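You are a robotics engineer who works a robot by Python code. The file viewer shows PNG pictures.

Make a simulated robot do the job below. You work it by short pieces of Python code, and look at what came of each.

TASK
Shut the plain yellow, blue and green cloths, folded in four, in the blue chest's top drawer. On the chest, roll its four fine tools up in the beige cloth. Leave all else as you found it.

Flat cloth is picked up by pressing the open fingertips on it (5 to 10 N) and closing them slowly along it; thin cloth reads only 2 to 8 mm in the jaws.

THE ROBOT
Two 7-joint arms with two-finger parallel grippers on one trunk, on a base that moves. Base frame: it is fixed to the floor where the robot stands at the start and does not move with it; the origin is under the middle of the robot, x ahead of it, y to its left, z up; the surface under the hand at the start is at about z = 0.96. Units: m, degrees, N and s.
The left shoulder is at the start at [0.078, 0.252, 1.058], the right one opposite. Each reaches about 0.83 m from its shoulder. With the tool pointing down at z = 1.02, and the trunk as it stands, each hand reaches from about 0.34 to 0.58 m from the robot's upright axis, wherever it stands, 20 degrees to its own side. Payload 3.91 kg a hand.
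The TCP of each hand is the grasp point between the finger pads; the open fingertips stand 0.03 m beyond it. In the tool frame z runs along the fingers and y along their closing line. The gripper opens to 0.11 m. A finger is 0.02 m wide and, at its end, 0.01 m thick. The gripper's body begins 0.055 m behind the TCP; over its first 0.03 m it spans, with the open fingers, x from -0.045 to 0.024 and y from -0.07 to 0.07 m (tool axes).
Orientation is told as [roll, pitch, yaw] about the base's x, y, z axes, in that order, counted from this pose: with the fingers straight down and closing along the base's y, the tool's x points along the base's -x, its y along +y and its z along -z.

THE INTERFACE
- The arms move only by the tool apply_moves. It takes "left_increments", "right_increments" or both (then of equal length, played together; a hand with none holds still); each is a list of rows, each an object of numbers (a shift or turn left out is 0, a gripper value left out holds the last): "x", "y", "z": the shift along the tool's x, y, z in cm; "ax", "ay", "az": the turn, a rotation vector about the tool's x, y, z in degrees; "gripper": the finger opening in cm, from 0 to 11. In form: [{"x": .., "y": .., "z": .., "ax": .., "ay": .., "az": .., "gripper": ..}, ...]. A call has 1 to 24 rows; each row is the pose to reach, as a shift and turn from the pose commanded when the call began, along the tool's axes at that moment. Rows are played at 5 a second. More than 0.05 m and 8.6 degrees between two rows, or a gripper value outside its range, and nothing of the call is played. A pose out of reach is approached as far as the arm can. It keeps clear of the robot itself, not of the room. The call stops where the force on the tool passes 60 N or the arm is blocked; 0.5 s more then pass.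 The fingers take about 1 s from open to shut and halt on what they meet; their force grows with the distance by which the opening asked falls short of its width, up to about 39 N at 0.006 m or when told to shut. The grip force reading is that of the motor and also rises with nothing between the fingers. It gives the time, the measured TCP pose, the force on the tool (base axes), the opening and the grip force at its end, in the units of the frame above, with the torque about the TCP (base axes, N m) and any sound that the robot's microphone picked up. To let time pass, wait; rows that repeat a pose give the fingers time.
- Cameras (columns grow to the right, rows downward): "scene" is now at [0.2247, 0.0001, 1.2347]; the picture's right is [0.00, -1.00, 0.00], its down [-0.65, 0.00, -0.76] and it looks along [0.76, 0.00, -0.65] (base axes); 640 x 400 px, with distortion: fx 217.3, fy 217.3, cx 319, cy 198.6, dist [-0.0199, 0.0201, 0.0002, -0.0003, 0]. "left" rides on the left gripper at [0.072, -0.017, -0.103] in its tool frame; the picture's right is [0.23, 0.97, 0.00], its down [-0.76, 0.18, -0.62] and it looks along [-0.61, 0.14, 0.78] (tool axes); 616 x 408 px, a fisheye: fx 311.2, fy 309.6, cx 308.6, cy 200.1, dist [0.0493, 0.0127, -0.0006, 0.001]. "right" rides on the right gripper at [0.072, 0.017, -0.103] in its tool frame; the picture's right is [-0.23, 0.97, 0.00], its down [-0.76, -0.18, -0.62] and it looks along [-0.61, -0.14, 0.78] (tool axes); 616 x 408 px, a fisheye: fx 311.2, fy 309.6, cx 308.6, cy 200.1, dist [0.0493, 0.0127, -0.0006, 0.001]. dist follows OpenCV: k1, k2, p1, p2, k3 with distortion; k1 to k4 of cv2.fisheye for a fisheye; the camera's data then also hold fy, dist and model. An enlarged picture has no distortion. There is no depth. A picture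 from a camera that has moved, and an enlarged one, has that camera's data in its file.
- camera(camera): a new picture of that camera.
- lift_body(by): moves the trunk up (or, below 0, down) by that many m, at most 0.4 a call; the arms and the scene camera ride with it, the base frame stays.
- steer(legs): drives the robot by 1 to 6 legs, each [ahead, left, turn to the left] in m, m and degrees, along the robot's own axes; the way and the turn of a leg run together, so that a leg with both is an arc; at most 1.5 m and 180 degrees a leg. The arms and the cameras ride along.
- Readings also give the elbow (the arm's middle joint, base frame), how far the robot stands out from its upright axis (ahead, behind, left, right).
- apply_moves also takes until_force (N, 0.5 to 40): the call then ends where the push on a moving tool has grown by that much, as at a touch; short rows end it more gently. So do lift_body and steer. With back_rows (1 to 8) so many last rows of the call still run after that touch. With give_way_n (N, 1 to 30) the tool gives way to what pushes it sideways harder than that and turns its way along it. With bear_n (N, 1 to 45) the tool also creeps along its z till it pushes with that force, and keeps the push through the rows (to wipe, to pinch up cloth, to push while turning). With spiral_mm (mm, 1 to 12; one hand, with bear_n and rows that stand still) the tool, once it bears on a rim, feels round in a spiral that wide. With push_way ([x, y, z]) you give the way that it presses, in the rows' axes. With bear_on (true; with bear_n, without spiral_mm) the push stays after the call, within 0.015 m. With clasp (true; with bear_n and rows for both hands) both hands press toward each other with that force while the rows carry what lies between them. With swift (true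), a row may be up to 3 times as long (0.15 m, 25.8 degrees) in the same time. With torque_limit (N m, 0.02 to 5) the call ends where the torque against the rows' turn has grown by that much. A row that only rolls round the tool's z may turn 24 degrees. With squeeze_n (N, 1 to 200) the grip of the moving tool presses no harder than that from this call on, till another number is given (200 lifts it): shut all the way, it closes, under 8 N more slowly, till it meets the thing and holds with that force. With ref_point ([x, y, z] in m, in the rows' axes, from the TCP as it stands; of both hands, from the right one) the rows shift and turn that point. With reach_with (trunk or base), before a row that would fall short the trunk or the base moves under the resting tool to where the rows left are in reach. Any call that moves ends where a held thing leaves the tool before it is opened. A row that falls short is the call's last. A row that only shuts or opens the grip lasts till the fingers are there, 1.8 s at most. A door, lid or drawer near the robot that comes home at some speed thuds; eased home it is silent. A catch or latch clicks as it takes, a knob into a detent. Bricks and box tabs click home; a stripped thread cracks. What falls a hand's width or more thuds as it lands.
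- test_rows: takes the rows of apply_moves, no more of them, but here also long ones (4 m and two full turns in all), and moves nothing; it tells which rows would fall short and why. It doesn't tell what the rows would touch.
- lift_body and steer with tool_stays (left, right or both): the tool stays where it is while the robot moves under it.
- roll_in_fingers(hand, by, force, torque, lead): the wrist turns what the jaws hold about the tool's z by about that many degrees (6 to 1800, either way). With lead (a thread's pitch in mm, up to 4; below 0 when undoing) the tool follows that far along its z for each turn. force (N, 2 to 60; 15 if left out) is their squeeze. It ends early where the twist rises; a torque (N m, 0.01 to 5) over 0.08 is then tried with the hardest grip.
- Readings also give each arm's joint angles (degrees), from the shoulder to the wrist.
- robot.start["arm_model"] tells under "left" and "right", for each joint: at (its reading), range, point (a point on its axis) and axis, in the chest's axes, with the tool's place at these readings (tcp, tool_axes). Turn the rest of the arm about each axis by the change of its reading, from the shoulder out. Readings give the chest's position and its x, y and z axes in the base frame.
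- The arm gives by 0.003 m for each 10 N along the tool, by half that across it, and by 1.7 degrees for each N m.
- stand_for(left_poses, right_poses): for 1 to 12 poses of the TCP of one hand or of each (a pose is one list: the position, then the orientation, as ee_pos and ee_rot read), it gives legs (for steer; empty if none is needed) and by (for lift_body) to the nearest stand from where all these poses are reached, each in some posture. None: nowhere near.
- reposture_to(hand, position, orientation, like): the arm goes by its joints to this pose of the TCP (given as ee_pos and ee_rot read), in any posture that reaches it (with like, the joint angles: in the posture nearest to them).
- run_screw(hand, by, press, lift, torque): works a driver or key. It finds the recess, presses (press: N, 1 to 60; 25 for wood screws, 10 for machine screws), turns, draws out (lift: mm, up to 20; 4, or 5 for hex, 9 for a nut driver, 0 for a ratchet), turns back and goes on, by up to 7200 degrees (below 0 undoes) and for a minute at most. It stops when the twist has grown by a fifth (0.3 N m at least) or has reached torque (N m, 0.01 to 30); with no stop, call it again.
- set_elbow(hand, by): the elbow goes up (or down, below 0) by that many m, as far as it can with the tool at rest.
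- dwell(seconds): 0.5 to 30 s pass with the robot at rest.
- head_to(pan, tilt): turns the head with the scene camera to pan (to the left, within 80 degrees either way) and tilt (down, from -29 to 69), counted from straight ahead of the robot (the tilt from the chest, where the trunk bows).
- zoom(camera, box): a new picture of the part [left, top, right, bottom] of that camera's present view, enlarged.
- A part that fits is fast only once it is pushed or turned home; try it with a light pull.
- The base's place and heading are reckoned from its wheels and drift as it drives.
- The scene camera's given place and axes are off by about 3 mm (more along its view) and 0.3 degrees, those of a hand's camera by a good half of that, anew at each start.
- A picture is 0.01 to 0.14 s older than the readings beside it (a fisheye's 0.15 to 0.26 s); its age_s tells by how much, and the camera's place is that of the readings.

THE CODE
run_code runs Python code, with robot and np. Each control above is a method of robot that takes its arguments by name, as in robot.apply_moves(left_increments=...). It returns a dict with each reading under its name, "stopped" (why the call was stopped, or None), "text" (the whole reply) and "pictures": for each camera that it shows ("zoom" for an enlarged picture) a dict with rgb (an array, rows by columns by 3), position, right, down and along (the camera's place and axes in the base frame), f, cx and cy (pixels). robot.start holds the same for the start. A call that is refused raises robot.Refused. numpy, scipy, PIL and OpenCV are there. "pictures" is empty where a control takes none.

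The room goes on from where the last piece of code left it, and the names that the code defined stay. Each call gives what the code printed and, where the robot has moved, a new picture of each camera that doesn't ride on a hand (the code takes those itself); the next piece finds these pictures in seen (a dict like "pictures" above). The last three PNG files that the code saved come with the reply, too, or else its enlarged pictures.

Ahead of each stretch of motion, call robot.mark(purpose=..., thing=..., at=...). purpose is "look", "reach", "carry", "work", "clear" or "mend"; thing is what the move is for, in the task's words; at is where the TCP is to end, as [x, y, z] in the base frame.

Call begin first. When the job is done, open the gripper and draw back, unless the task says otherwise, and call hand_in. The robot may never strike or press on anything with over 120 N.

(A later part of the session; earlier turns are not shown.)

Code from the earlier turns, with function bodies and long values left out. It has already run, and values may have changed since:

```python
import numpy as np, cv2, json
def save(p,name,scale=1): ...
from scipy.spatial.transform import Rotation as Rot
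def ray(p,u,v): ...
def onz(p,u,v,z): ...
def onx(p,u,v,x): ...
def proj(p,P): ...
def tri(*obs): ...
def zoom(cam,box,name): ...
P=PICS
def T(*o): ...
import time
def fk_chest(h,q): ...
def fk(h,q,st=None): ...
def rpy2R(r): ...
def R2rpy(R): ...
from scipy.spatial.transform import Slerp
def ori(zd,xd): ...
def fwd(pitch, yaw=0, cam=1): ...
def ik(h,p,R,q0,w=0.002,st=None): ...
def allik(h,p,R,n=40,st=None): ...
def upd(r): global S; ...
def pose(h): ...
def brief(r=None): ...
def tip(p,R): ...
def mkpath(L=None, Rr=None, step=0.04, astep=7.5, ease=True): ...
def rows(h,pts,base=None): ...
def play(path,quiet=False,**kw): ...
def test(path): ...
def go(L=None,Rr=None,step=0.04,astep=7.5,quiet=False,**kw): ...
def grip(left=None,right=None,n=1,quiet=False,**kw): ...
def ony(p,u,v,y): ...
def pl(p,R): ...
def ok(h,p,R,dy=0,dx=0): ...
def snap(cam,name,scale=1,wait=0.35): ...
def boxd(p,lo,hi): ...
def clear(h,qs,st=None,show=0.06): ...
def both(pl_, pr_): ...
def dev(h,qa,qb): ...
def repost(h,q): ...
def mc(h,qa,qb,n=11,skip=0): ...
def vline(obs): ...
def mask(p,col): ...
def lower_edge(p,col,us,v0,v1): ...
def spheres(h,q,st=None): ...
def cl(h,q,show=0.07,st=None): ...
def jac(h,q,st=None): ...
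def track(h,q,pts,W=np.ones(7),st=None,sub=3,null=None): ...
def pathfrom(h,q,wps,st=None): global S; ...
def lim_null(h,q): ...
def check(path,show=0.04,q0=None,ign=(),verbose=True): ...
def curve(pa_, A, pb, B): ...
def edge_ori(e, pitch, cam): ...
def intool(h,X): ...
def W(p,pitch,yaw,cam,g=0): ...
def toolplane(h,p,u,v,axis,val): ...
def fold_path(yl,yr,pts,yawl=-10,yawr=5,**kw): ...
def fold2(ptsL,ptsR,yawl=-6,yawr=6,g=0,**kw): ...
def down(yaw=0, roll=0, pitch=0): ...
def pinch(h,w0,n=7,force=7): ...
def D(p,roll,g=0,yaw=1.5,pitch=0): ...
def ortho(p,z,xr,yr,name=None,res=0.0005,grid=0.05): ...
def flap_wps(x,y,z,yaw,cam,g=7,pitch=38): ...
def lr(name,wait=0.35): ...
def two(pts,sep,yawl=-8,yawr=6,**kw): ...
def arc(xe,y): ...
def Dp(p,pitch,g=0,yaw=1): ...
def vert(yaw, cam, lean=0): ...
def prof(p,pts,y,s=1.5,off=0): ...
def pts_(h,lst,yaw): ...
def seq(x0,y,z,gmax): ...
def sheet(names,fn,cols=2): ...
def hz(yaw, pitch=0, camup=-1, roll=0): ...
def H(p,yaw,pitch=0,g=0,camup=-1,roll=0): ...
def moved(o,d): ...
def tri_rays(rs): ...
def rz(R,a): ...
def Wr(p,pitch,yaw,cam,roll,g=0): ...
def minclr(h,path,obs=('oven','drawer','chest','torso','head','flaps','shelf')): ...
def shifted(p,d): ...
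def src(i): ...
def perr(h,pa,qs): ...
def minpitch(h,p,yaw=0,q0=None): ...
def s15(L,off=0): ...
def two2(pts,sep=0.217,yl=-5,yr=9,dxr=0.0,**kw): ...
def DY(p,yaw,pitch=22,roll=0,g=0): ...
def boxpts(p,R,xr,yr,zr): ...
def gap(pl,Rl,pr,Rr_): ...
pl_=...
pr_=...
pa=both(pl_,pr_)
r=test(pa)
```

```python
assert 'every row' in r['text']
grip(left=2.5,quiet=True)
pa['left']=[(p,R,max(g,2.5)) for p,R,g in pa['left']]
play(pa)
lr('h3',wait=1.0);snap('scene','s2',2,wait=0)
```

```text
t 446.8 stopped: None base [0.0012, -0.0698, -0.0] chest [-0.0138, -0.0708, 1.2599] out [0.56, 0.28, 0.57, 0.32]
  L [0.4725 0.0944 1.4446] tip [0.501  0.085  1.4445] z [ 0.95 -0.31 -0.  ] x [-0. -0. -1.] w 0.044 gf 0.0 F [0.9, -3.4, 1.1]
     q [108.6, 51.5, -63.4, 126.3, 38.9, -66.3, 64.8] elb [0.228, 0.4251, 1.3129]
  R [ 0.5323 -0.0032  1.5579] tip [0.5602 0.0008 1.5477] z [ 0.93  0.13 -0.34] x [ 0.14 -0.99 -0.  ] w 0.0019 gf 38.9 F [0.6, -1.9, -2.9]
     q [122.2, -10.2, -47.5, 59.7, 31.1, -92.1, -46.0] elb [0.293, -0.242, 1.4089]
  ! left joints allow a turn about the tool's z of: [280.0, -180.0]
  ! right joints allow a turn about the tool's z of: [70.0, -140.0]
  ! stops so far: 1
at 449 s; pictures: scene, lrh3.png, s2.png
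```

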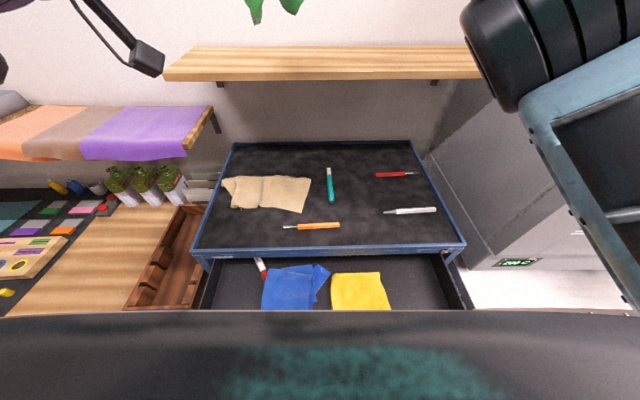

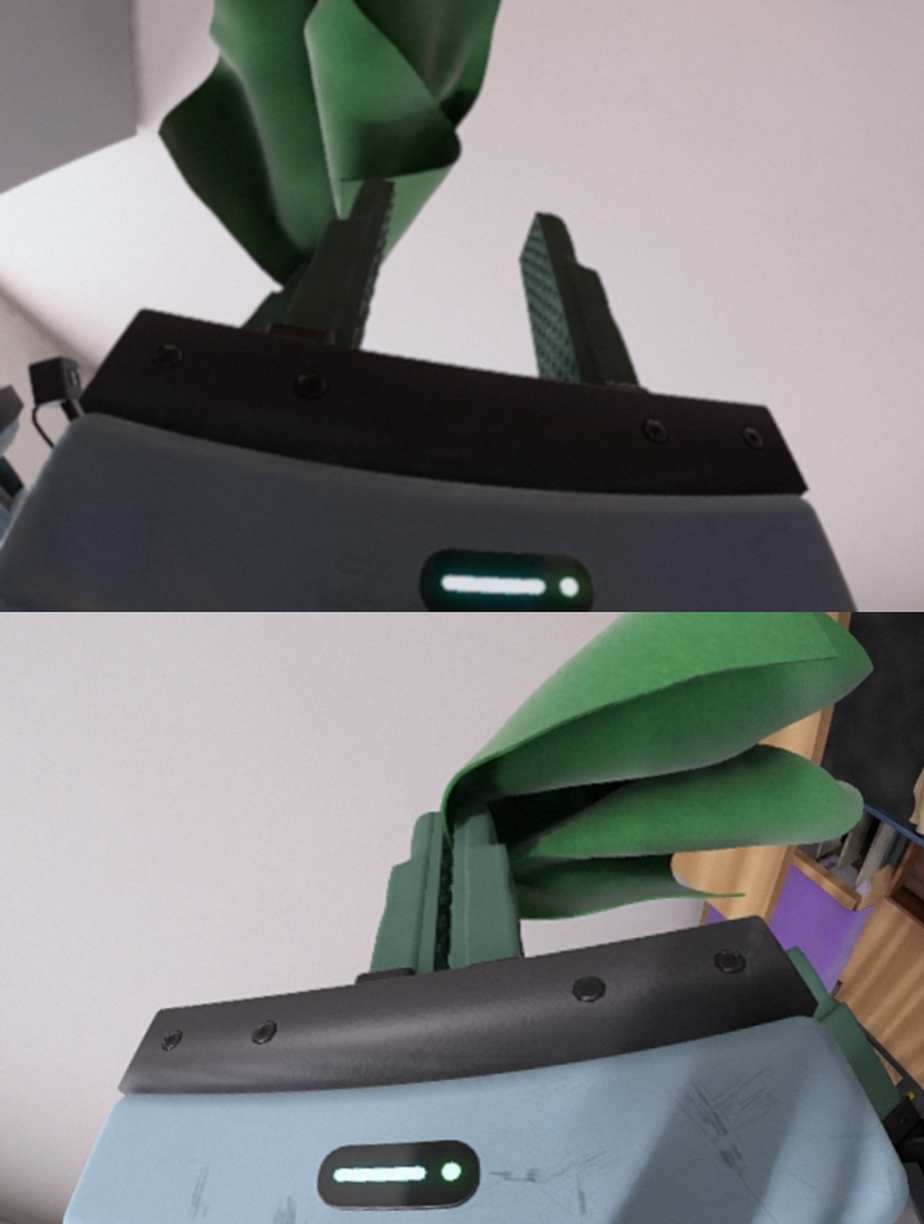

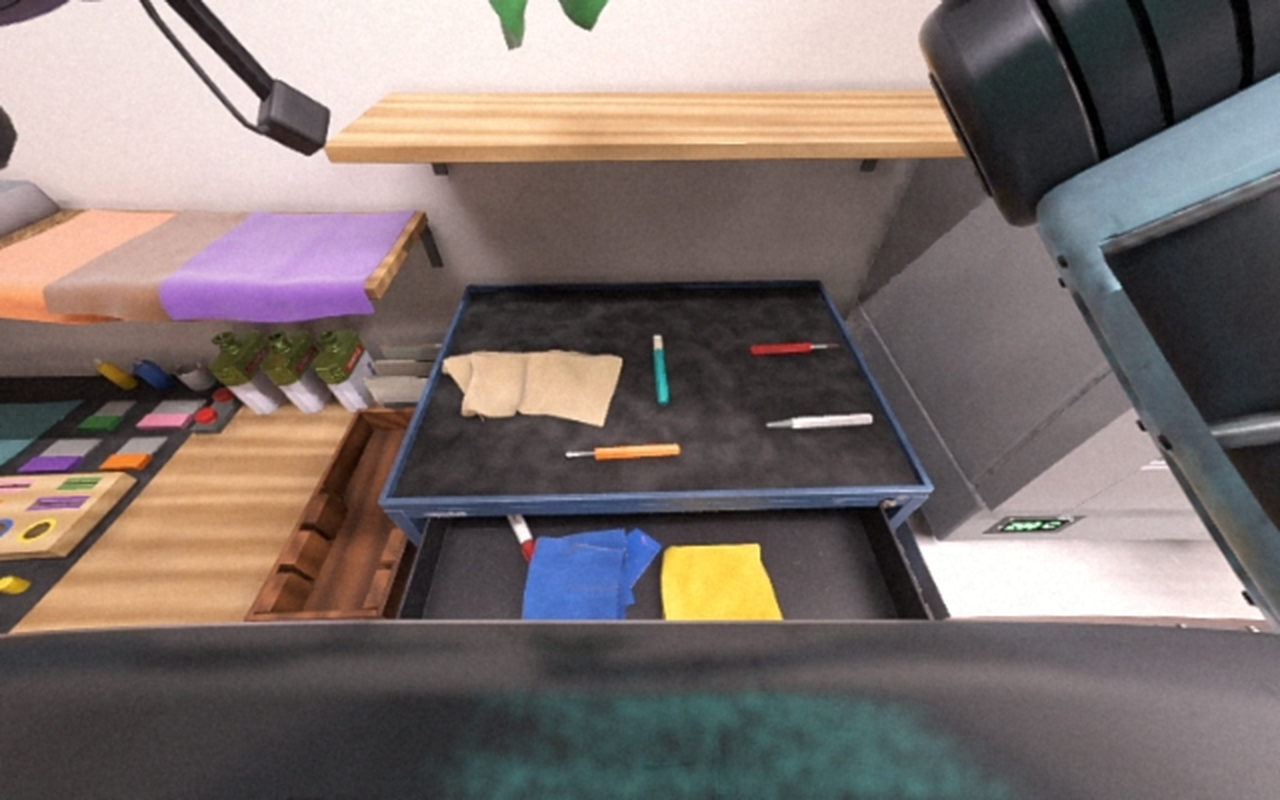

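```python
zoom('left',[170,30,340,200],'zl');zoom('right',[340,110,520,250],'zr')
print('left corner',T(('lh3',342,180,1.5),('rh3',745,895-612,1.5)))
print('right corner',T(('lh3',160,132,1.5),('rh3',837,657-612,1.5)))
```

```text
left corner (array([0.5143, 0.0347, 1.4541]), [0.0037, 0.0037])
right corner (array([ 0.5047, -0.0561,  1.4517]), [0.0027, 0.0027])
at 450 s; pictures: zl.png, zr.png
```

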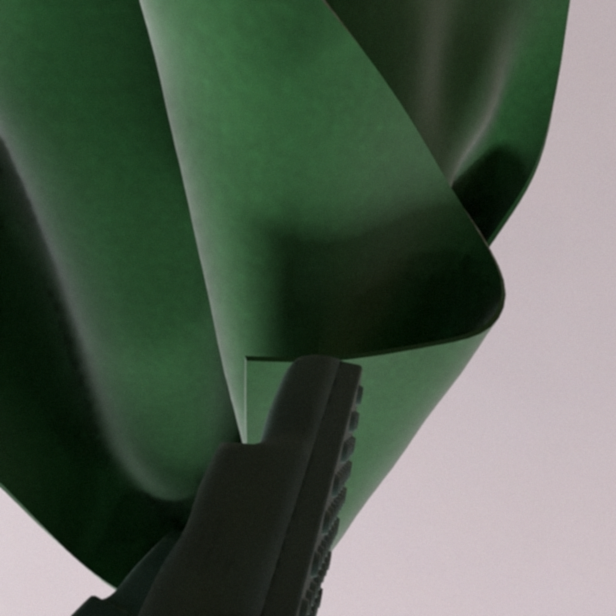

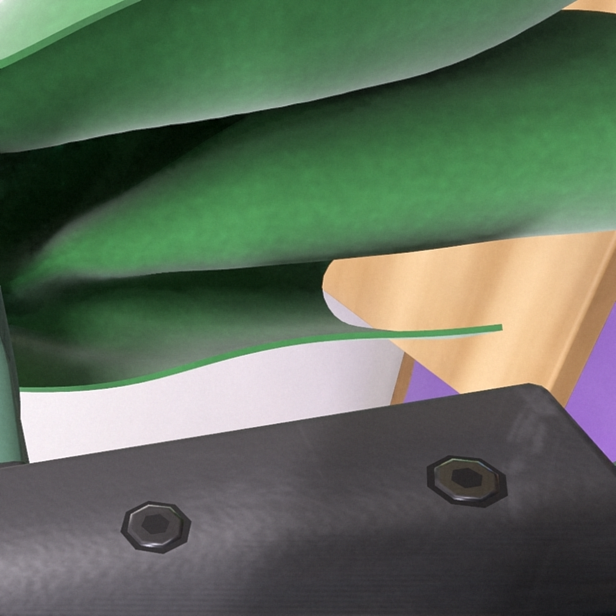

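```python
C=T(('zl',246,357,1),('zr',502,328,1));print('corner',C)
side=curve(P['zl'],[(290,359),(380,352),(430,343),(480,330),(502,300)],P['zr'],[(502,328),(440,333),(385,332),(345,322),(325,300),(324,275),(335,261)]);print(side.round(4))
top=curve(P['zl'],[(246,385),(246,415),(246,440)],P['zr'],[(502,326),(400,333),(300,340),(220,360),(130,384),(20,389)]);print(top.round(4))
```

```text
corner (array([0.5155, 0.0337, 1.4541]), [0.0028, 0.0028])
[[0.5182 0.0395 1.4513 0.0007]
 [0.5291 0.0516 1.4486 0.    ]
 [0.5362 0.0586 1.4466 0.    ]
 [0.5433 0.0657 1.4437 0.    ]
 [0.5421 0.0689 1.4363 0.    ]]
[[0.5146 0.0331 1.4574 0.0006]
 [0.5162 0.0323 1.4639 0.    ]
 [0.5187 0.0314 1.4707 0.    ]]
at 450 s; pictures: none, as the robot has not moved
```

```python
t=np.array([0.537,0.042,1.472]);R_=hz(8,15)
pl_=mkpath(L=[H([0.483,0.058,1.45],-4,10,4.0),H(t-0.045*R_[:,2],8,15,4.0),H(t,8,15,4.0)],step=[0.016,0.016,0.012],astep=6)
w,Q=check(pl_,show=0.05);r=test(pl_);gs=[gap(a[0],a[1],*pose('right')) for a in pl_['left']];print(gs)
if 'every row' in r['text'] and min(gs)>0.014:
    play(pl_)
    lr('h4',wait=0.4)
```

```text
left 10 rows; end q [112.  28. -77. 115.   4. -95.  76.] elbow [0.302 0.311 1.341] err 0.0 min|j6| 71.0 max j4 131.0 {}
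  hands (0.019, 'body', 'body', 9)
10 rows: every row is in reach
[0.043, 0.0477, 0.0498, 0.0504, 0.0471, 0.0428, 0.0364, 0.0299, 0.0233, 0.0187]
t 452.8 stopped: None base [0.0012, -0.0698, -0.0] chest [-0.0137, -0.0709, 1.2598] out [0.56, 0.28, 0.45, 0.32]
  L [0.5077 0.0377 1.464 ] tip [0.5364 0.0417 1.4718] z [0.96 0.13 0.26] x [ 0.26  0.04 -0.97] w 0.0409 gf 0.0 F [1.5, -3.7, 0.8]
     q [112.6, 28.0, -77.2, 115.2, 3.9, -95.3, 76.2] elb [0.302, 0.311, 1.341]
  R [ 0.5324 -0.003   1.5582] tip [0.5603 0.0008 1.5478] z [ 0.93  0.13 -0.35] x [ 0.13 -0.99 -0.  ] w 0.0019 gf 38.8 F [0.8, -2.0, -2.3]
     q [122.6, -10.6, -47.5, 58.8, 31.1, -92.4, -46.0] elb [0.2909, -0.24, 1.411]
  ! left joints allow a turn about the tool's z of: [300.0, -160.0]
  ! stops so far: 1
at 453 s; pictures: scene, lrh4.png
```

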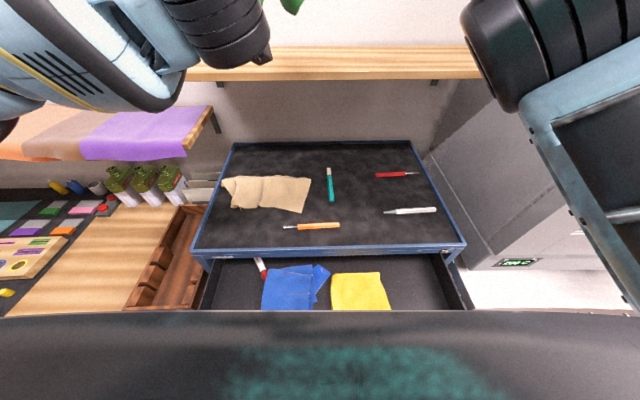

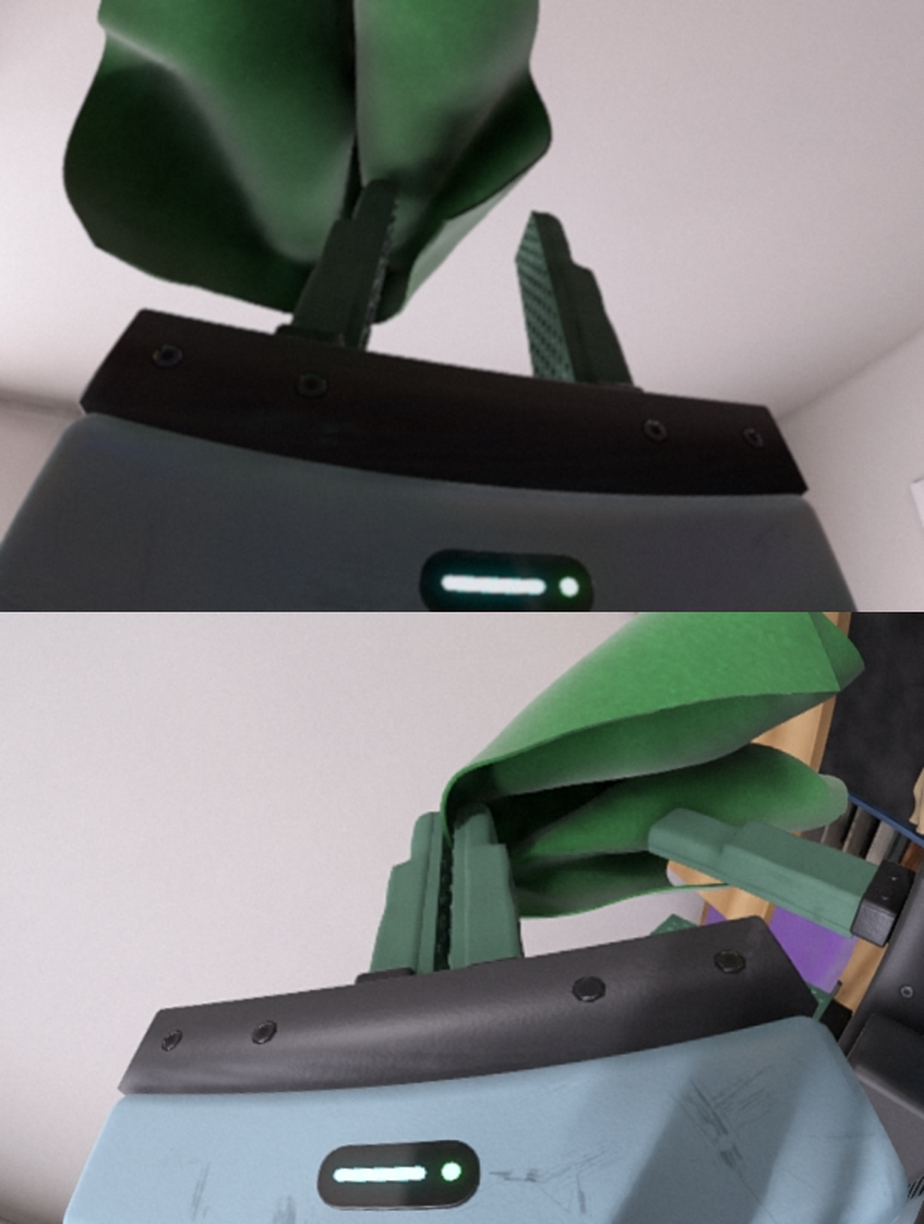

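```python
zoom('left',[240,80,380,220],'zl');zoom('right',[410,120,530,240],'zr')
X,e=T(('lh4',444,221,1.5),('rh4',732,885-612,1.5));print(X,e,intool('left',X))
```

```text
[0.521  0.0338 1.4582] [0.0022, 0.0022] [ 0.0088 -0.0058  0.0106]
at 454 s; pictures: zl.png, zr.png
```

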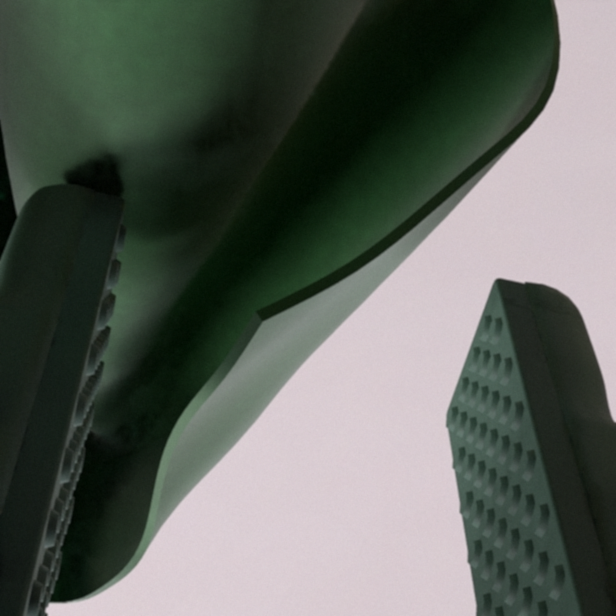

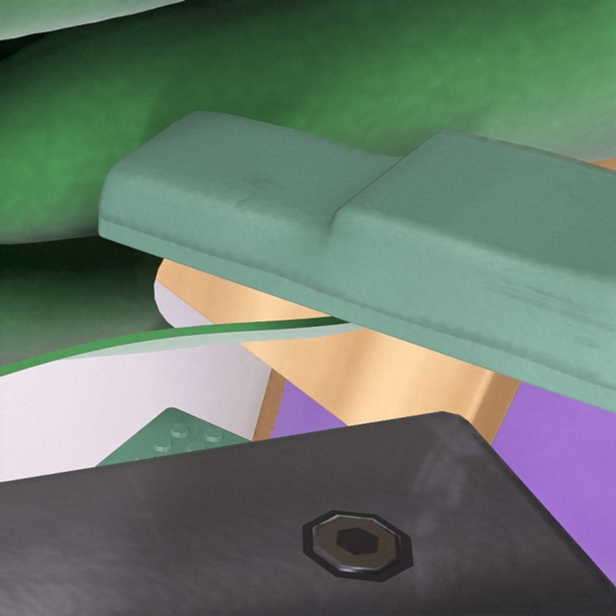

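```python
go([H([0.540,0.042,1.474],8,15,2.2),H([0.543,0.042,1.475],8,15,1.0)],step=0.003,quiet=True)
grip(left=0)
zoom('left',[240,80,380,220],'zl')
def slerpR(A,B,t): return Slerp([0,1],Rot.from_matrix([A,B]))(t).as_matrix()
RA=pose('left')[1];RB=fwd(-20,-22,1)
wp=[(tip([0.546,0.075,1.478],slerpR(RA,RB,0.25)),slerpR(RA,RB,0.25),0),(tip([0.552,0.105,1.50],slerpR(RA,RB,0.6)),slerpR(RA,RB,0.6),0),(tip([0.556,0.112,1.535],RB),RB,0)]
pr_=mkpath(Rr=[W([0.562,0.005,1.535],-20,8,-1)])
pa=both(mkpath(L=wp,step=0.012,astep=6),pr_);w,Q=check(pa,show=0.05);r=test(pa);print([gap(a[0],a[1],b[0],b[1]) for a,b in zip(pa['left'],pa['right'])])
```

```text
t 455.7 stopped: None base [0.0012, -0.0698, -0.0] chest [-0.0138, -0.0709, 1.2598] out [0.56, 0.28, 0.45, 0.32]
  L [0.5141 0.0379 1.4675] tip [0.5428 0.0419 1.4753] z [0.96 0.13 0.26] x [ 0.26  0.04 -0.97] w 0.0019 gf 25.4 F [1.3, -3.6, 0.8]
     q [112.6, 27.8, -76.9, 113.7, 3.9, -94.0, 75.9] elb [0.3029, 0.3101, 1.3419]
  R [ 0.5324 -0.0029  1.5581] tip [0.5603 0.0009 1.5477] z [ 0.93  0.13 -0.35] x [ 0.13 -0.99 -0.  ] w 0.0019 gf 38.8 F [0.7, -1.8, -2.7]
     q [122.6, -10.6, -47.5, 58.8, 31.1, -92.4, -46.0] elb [0.2909, -0.24, 1.411]
  ! left joints allow a turn about the tool's z of: [300.0, -160.0]
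  ! stops so far: 1
left 18 rows; end q [142.  43. -90.  88.  89. -59. -57.] elbow [0.194 0.385 1.443] err 0.0 min|j6| 49.0 max j4 118.0 {}
right 18 rows; end q [121. -10. -50.  61.  32. -92. -44.] elbow [ 0.296 -0.245  1.404] err 0.0 min|j6| 92.0 max j4 61.0 {}
  hands (0.017, 'body', 'body', 0)
18 rows: every row is in reach
[0.0143, 0.0167, 0.0171, 0.0175, 0.0205, 0.0248, 0.0278, 0.0299, 0.0334, 0.0373, 0.0409, 0.0447, 0.0491, 0.054, 0.0594, 0.0625, 0.0547, 0.0511]
at 456 s; pictures: scene, zl.png
```

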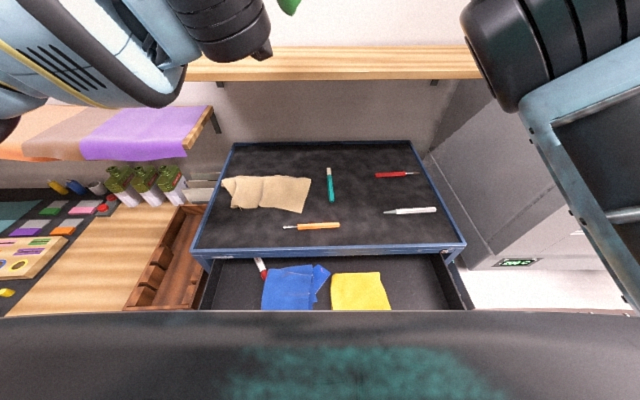

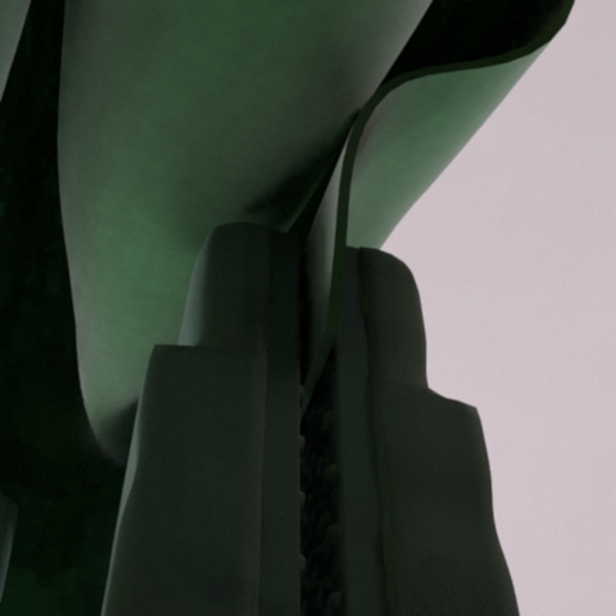

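```python
assert 'every row' in r['text']
play(pa)
lr('h5',wait=0.6)
```

```text
t 460.3 stopped: None base [0.0012, -0.0698, -0.0] chest [-0.0145, -0.071, 1.2607] out [0.56, 0.28, 0.52, 0.32]
  L [0.5295 0.121  1.5452] tip [0.5556 0.1101 1.535 ] z [ 0.87 -0.36 -0.34] x [ 0.38  0.92 -0.  ] w 0.0019 gf 24.8 F [0.7, -8.1, 0.9]
     q [142.2, 42.9, -90.4, 87.9, 89.2, -58.0, -57.3] elb [0.1929, 0.386, 1.4431]
  R [0.5336 0.003  1.5456] tip [0.5615 0.007  1.5354] z [ 0.93  0.13 -0.34] x [ 0.14 -0.99 -0.  ] w 0.0019 gf 38.9 F [0.5, 3.3, -2.8]
     q [120.3, -10.3, -48.4, 61.4, 30.3, -92.0, -44.8] elb [0.296, -0.242, 1.4009]
  ! left joints allow a turn about the tool's z of: [110.0, -230.0]
  ! right joints allow a turn about the tool's z of: [70.0, -140.0]
  ! stops so far: 1
at 461 s; pictures: scene, lrh5.png
```

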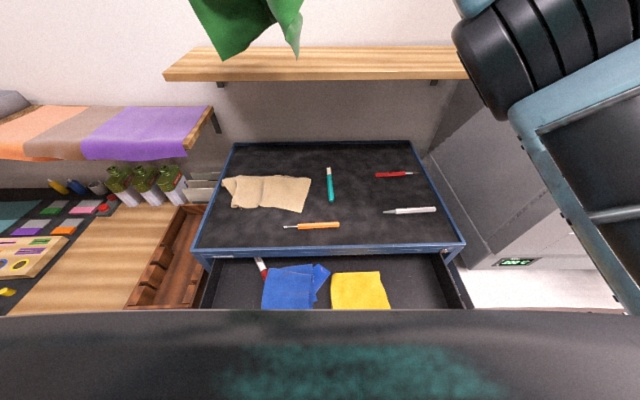

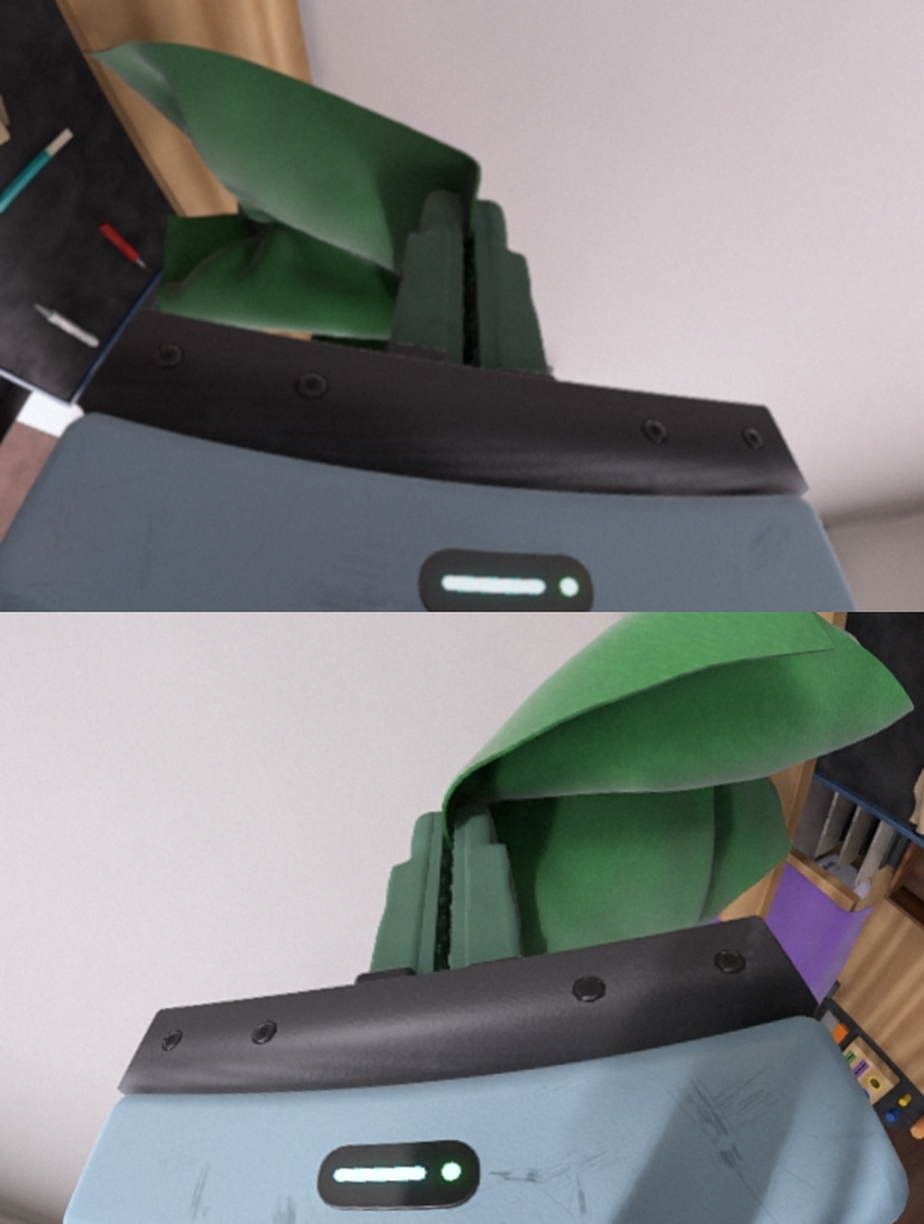

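```python
print(toolplane('right',P['rh5'],447/1.5,(838-612)/1.5,0,0.011))
robot.mark(purpose='mend',thing="the green cloth's right corner",at=W([0.562,-0.015,1.535],-20,4,-1)[0].tolist())
grip(right=0,squeeze_n=1,quiet=True)
pa=mkpath([W([0.556,0.122,1.535],-20,-33,1),W([0.556,0.165,1.535],-20,-33,1)],[W([0.562,0.003,1.535],-20,5,-1),W([0.562,-0.005,1.535],-20,3,-1)],step=0.008,astep=4);w,Q=check(pa);r=test(pa)
assert 'every row' in r['text']
play(pa,until_force=9)
lr('h6',wait=0.4);zoom('right',[250,80,370,200],'zr')
```

```text
[ 0.011  -0.0014  0.0098]
left 10 rows; end q [137.  49. -84.  81. 104. -58. -82.] elbow [0.189 0.414 1.412] err 0.0 min|j6| 56.0 max j4 87.0 {}
right 10 rows; end q [122. -10. -51.  60.  29. -95. -42.] elbow [ 0.292 -0.24   1.408] err 0.0 min|j6| 92.0 max j4 61.0 {}
10 rows: every row is in reach
t 464.9 stopped: None base [0.0012, -0.0698, -0.0] chest [-0.013, -0.0708, 1.2593] out [0.56, 0.28, 0.55, 0.32]
  L [0.533  0.1798 1.5453] tip [0.5567 0.1645 1.5351] z [ 0.79 -0.51 -0.34] x [ 0.54  0.84 -0.  ] w 0.0019 gf 24.6 F [0.7, -9.3, 1.0]
     q [137.7, 49.3, -84.5, 81.4, 104.4, -58.2, -81.4] elb [0.189, 0.414, 1.4119]
  R [ 0.5337 -0.0055  1.5448] tip [ 0.5618 -0.0039  1.5344] z [ 0.94  0.05 -0.35] x [ 0.06 -1.   -0.  ] w 0.0022 gf 3.7 F [1.0, 4.6, -2.2]
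     q [121.9, -11.0, -49.5, 60.0, 28.3, -95.1, -42.4] elb [0.2928, -0.237, 1.4049]
  ! left joints allow a turn about the tool's z of: [90.0, -260.0]
  ! right joints allow a turn about the tool's z of: [60.0, -140.0]
  ! stops so far: 1
at 466 s; pictures: scene, lrh6.png, zr.png
```

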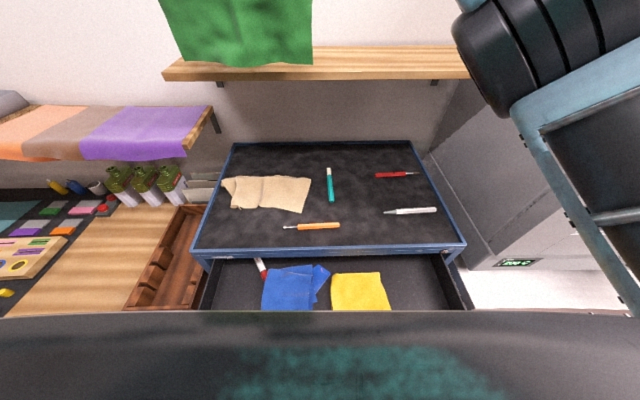

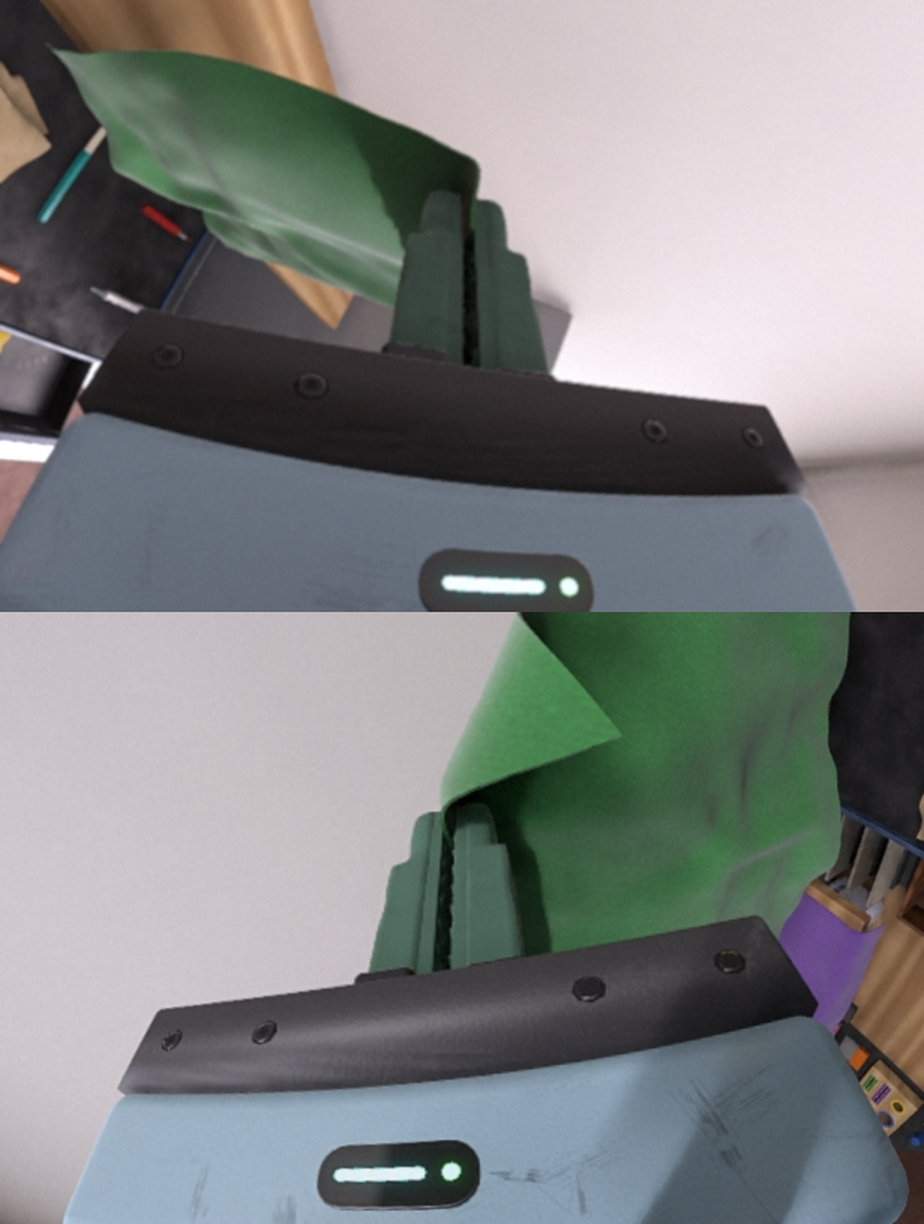

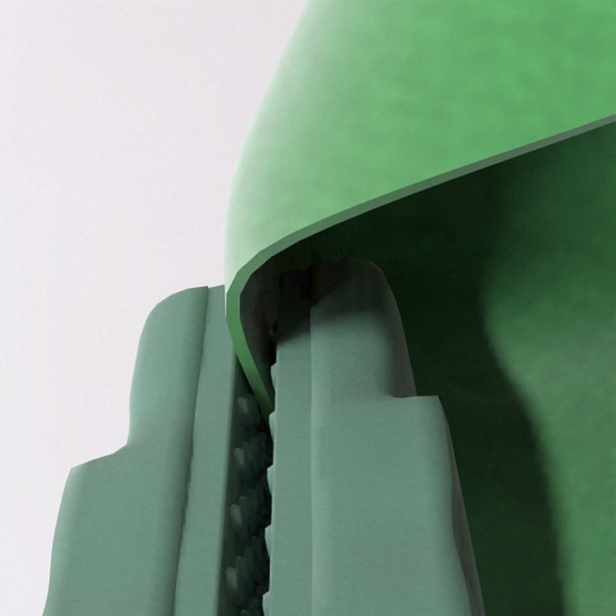

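```python
print(toolplane('right',P['zr'],266,405,0,0.0))
pa=mkpath([W([0.556,0.197,1.535],-20,-32,1)],[W([0.562,-0.020,1.535],-20,3,-1)],step=0.006,astep=4);w,Q=check(pa);r=test(pa)
assert 'every row' in r['text']
play(pa,until_force=9)
time.sleep(0.3);zoom('right',[250,50,400,200],'zr');snap('scene','s2',2,wait=0)
```

```text
[ 0.     -0.0031  0.0239]
left 7 rows; end q [138.  52. -84.  80. 106. -60. -85.] elbow [0.182 0.424 1.405] err 0.0 min|j6| 58.0 max j4 81.0 {}
right 7 rows; end q [121.  -8. -50.  63.  29. -96. -42.] elbow [ 0.299 -0.252  1.402] err 0.0 min|j6| 95.0 max j4 63.0 {}
7 rows: every row is in reach
t 468.2 stopped: None base [0.0012, -0.0698, -0.0] chest [-0.0131, -0.071, 1.2593] out [0.56, 0.28, 0.56, 0.32]
  L [0.5313 0.2109 1.5461] tip [0.5551 0.1959 1.5357] z [ 0.79 -0.5  -0.35] x [0.53 0.85 0.  ] w 0.0019 gf 25.8 F [0.7, -9.2, 1.1]
     q [137.1, 51.4, -82.9, 79.5, 105.7, -60.8, -85.4] elb [0.1831, 0.423, 1.4049]
  R [ 0.5334 -0.0223  1.5457] tip [ 0.5616 -0.021   1.5354] z [ 0.94  0.04 -0.34] x [ 0.05 -1.   -0.  ] w 0.0022 gf 3.6 F [0.9, 4.6, -2.8]
     q [121.0, -8.7, -49.2, 63.2, 28.4, -96.6, -42.5] elb [0.2989, -0.2501, 1.402]
  ! left joints allow a turn about the tool's z of: [80.0, -270.0]
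  ! right joints allow a turn about the tool's z of: [90.0, -140.0]
  ! stops so far: 1
at 469 s; pictures: scene, zr.png, s2.png
```

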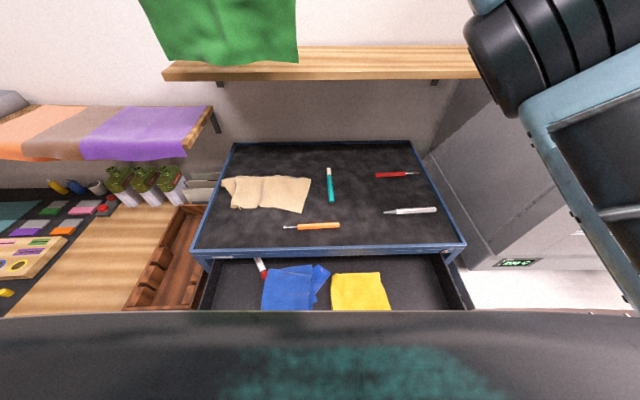

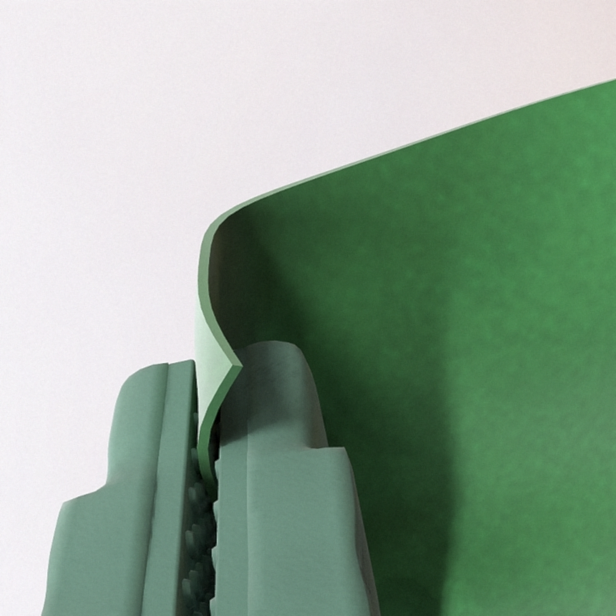

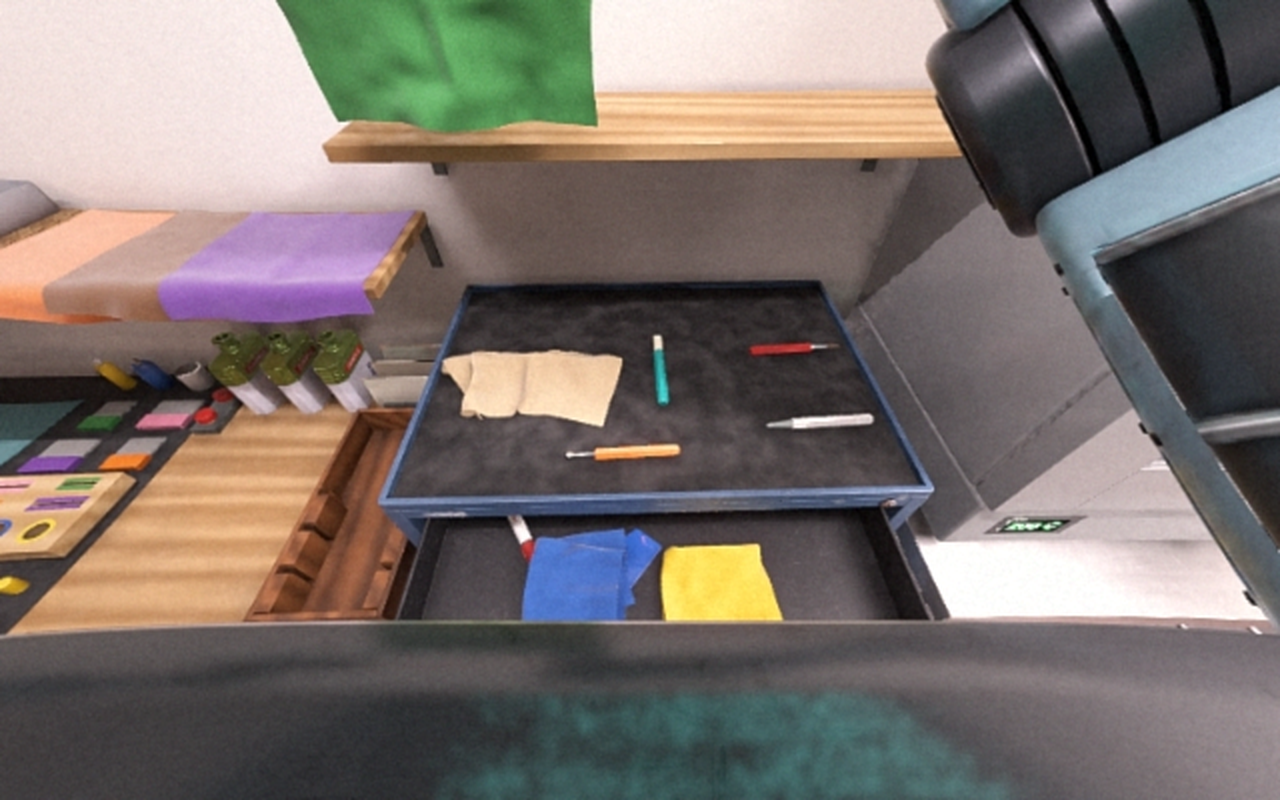

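```python
grip(right=0,squeeze_n=200,quiet=True)
def two3(pts,yl=-25,yr=7,sep=0.213,dxr=0.008,**kw):
    return mkpath([W([x,y+sep,z],pt,yl,1) for x,y,z,pt in pts],[W([x+dxr,y,z],pt,yr,-1) for x,y,z,pt in pts],**kw)
pts=[(0.548,-0.018,1.49,-17),(0.565,-0.018,1.44,-14),(0.63,-0.018,1.41,-13),(0.685,-0.018,1.385,-16),(0.698,-0.018,1.352,-22)]
pa=two3(pts,step=[0.018,0.02,0.02,0.016,0.012],astep=5);w,Q=check(pa,show=0.05);r=test(pa)
assert w>0.018 and 'every row' in r['text']
robot.mark(purpose='work',thing='the green cloth',at=pa['left'][-1][0].tolist())
play(pa)
lr('g8',wait=0.5);zoom('scene',[170,0,350,110],'zs')
```

```text
left 17 rows; end q [119.  46. -93.  74.  94. -38. -83.] elbow [0.243 0.4   1.345] err 0.0 min|j6| 34.0 max j4 103.0 {'shelf': (0.037, 'body', 16), 'flaps': (0.037, 'body', 16)}
right 17 rows; end q [102.  -7. -57.  54.  24. -70. -43.] elbow [ 0.332 -0.26   1.297] err 0.0 min|j6| 70.0 max j4 86.0 {'shelf': (0.037, 'body', 16), 'flaps': (0.037, 'body', 16)}
17 rows: every row is in reach
t 473.2 stopped: None base [0.0012, -0.0698, -0.0] chest [-0.0134, -0.0711, 1.2596] out [0.71, 0.28, 0.54, 0.31]
  L [0.6721 0.208  1.3632] tip [0.6974 0.1963 1.3521] z [ 0.84 -0.39 -0.37] x [ 0.42  0.91 -0.  ] w 0.0019 gf 25.6 F [0.6, -7.7, 1.0]
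     q [119.5, 46.4, -93.9, 74.8, 94.3, -37.2, -82.6] elb [0.2408, 0.4009, 1.3471]
  R [ 0.6779 -0.0237  1.3632] tip [ 0.7056 -0.0204  1.3521] z [ 0.92  0.11 -0.37] x [ 0.12 -0.99 -0.  ] w 0.0019 gf 39.1 F [1.2, 3.1, -2.1]
     q [102.1, -6.1, -57.9, 54.8, 23.7, -70.2, -42.9] elb [0.3331, -0.2629, 1.2969]
  ! left joints allow a turn about the tool's z of: [90.0, -290.0]
  ! right joints allow a turn about the tool's z of: [140.0, -150.0]
  ! stops so far: 1
at 474 s; pictures: scene, lrg8.png, zs.png
```

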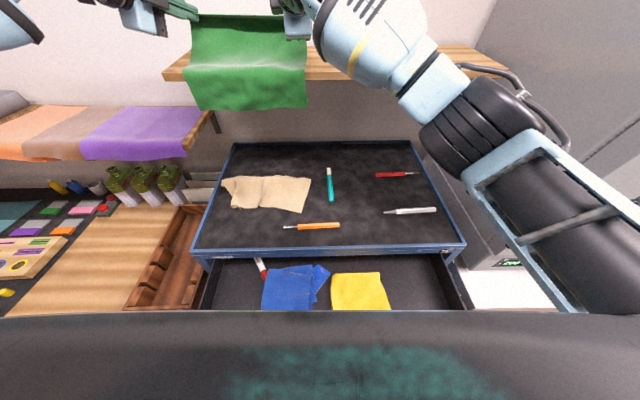

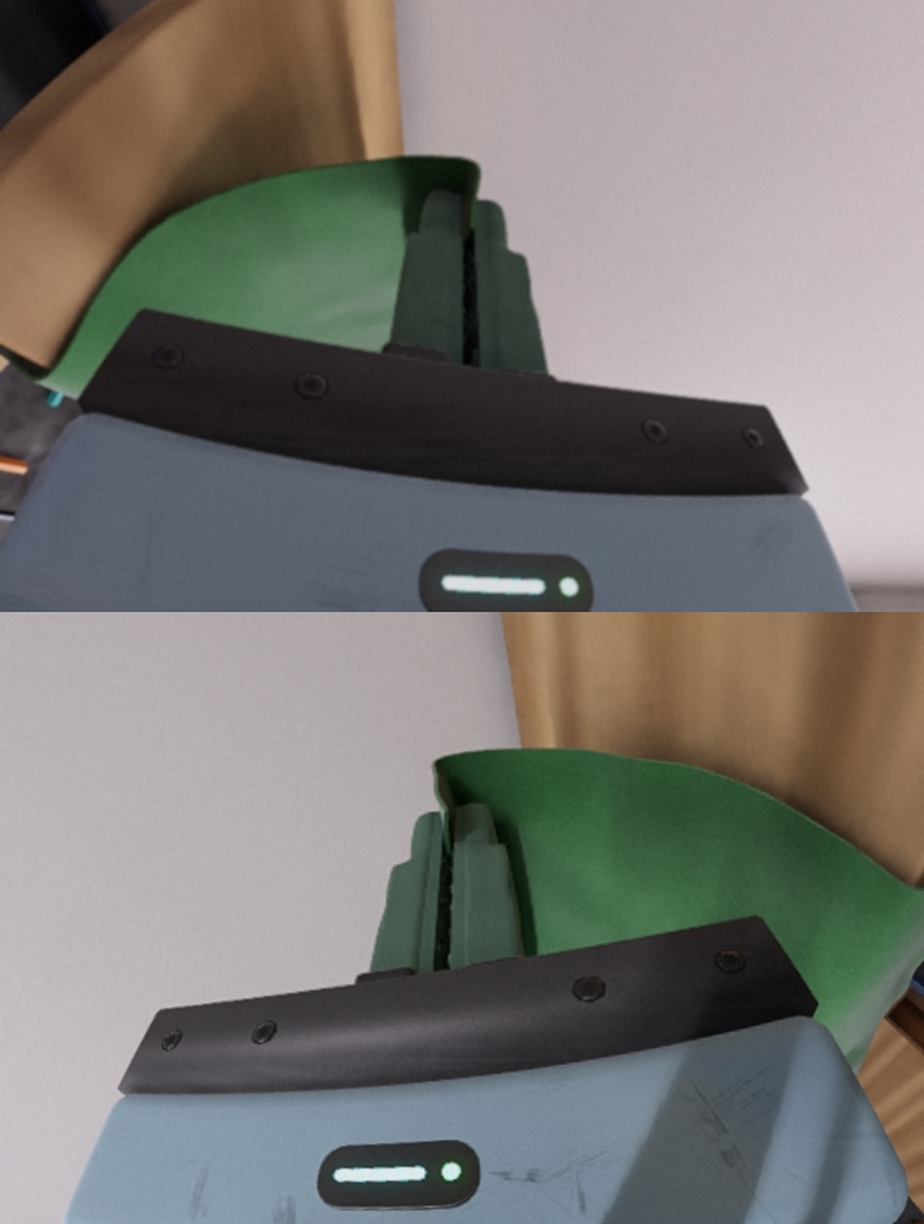

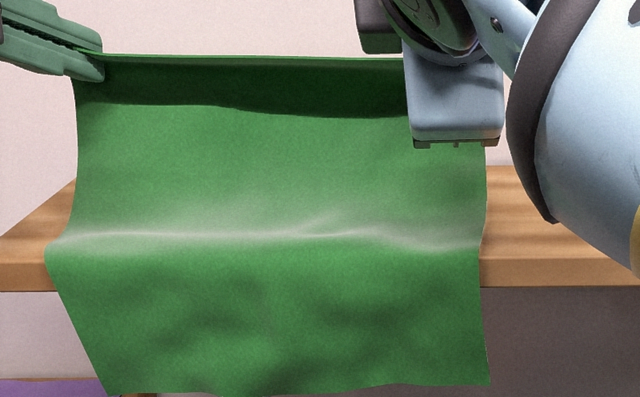

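```python
pts=[(0.742,-0.018,1.356,-20)]
pa=two3(pts,sep=0.211,yr=12,yl=-23,step=0.010,astep=4);w,Q=check(pa,show=0.05);r=test(pa)
assert w>0.018 and 'every row' in r['text']
play(pa)
lr('g8',wait=0.5);zoom('scene',[170,0,350,110],'zs')
```

```text
left 6 rows; end q [117.  39. -92.  62.  97. -35. -89.] elbow [0.27  0.366 1.346] err 0.0 min|j6| 35.0 max j4 74.0 {'shelf': (0.036, 'body', 0), 'flaps': (0.036, 'body', 0), 'wall': (0.046, 'fing', 5)}
right 6 rows; end q [105. -10. -56.  37.  29. -55. -54.] elbow [ 0.325 -0.239  1.313] err 0.0 min|j6| 55.0 max j4 53.0 {'shelf': (0.036, 'body', 0), 'flaps': (0.036, 'body', 0), 'wall': (0.039, 'fing', 5)}
6 rows: every row is in reach
t 475.6 stopped: None base [0.0012, -0.0698, -0.0] chest [-0.0137, -0.0711, 1.2598] out [0.75, 0.28, 0.5, 0.32]
  L [0.7167 0.2065 1.3658] tip [0.7426 0.1955 1.3555] z [ 0.86 -0.37 -0.34] x [0.39 0.92 0.  ] w 0.0019 gf 24.9 F [0.4, -5.8, 1.1]
     q [116.0, 38.8, -90.8, 61.4, 96.7, -36.0, -89.2] elb [0.2709, 0.366, 1.343]
  R [ 0.7229 -0.0254  1.366 ] tip [ 0.7505 -0.0198  1.3555] z [ 0.92  0.19 -0.35] x [ 0.2  -0.98 -0.  ] w 0.0019 gf 38.9 F [0.5, 1.0, -2.5]
     q [105.1, -10.7, -55.2, 36.1, 28.5, -55.0, -53.9] elb [0.324, -0.2368, 1.314]
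  ! left joints allow a turn about the tool's z of: [80.0, -290.0]
  ! right joints allow a turn about the tool's z of: [160.0, -130.0]
  ! stops so far: 1
at 476 s; pictures: scene, lrg8.png, zs.png
```

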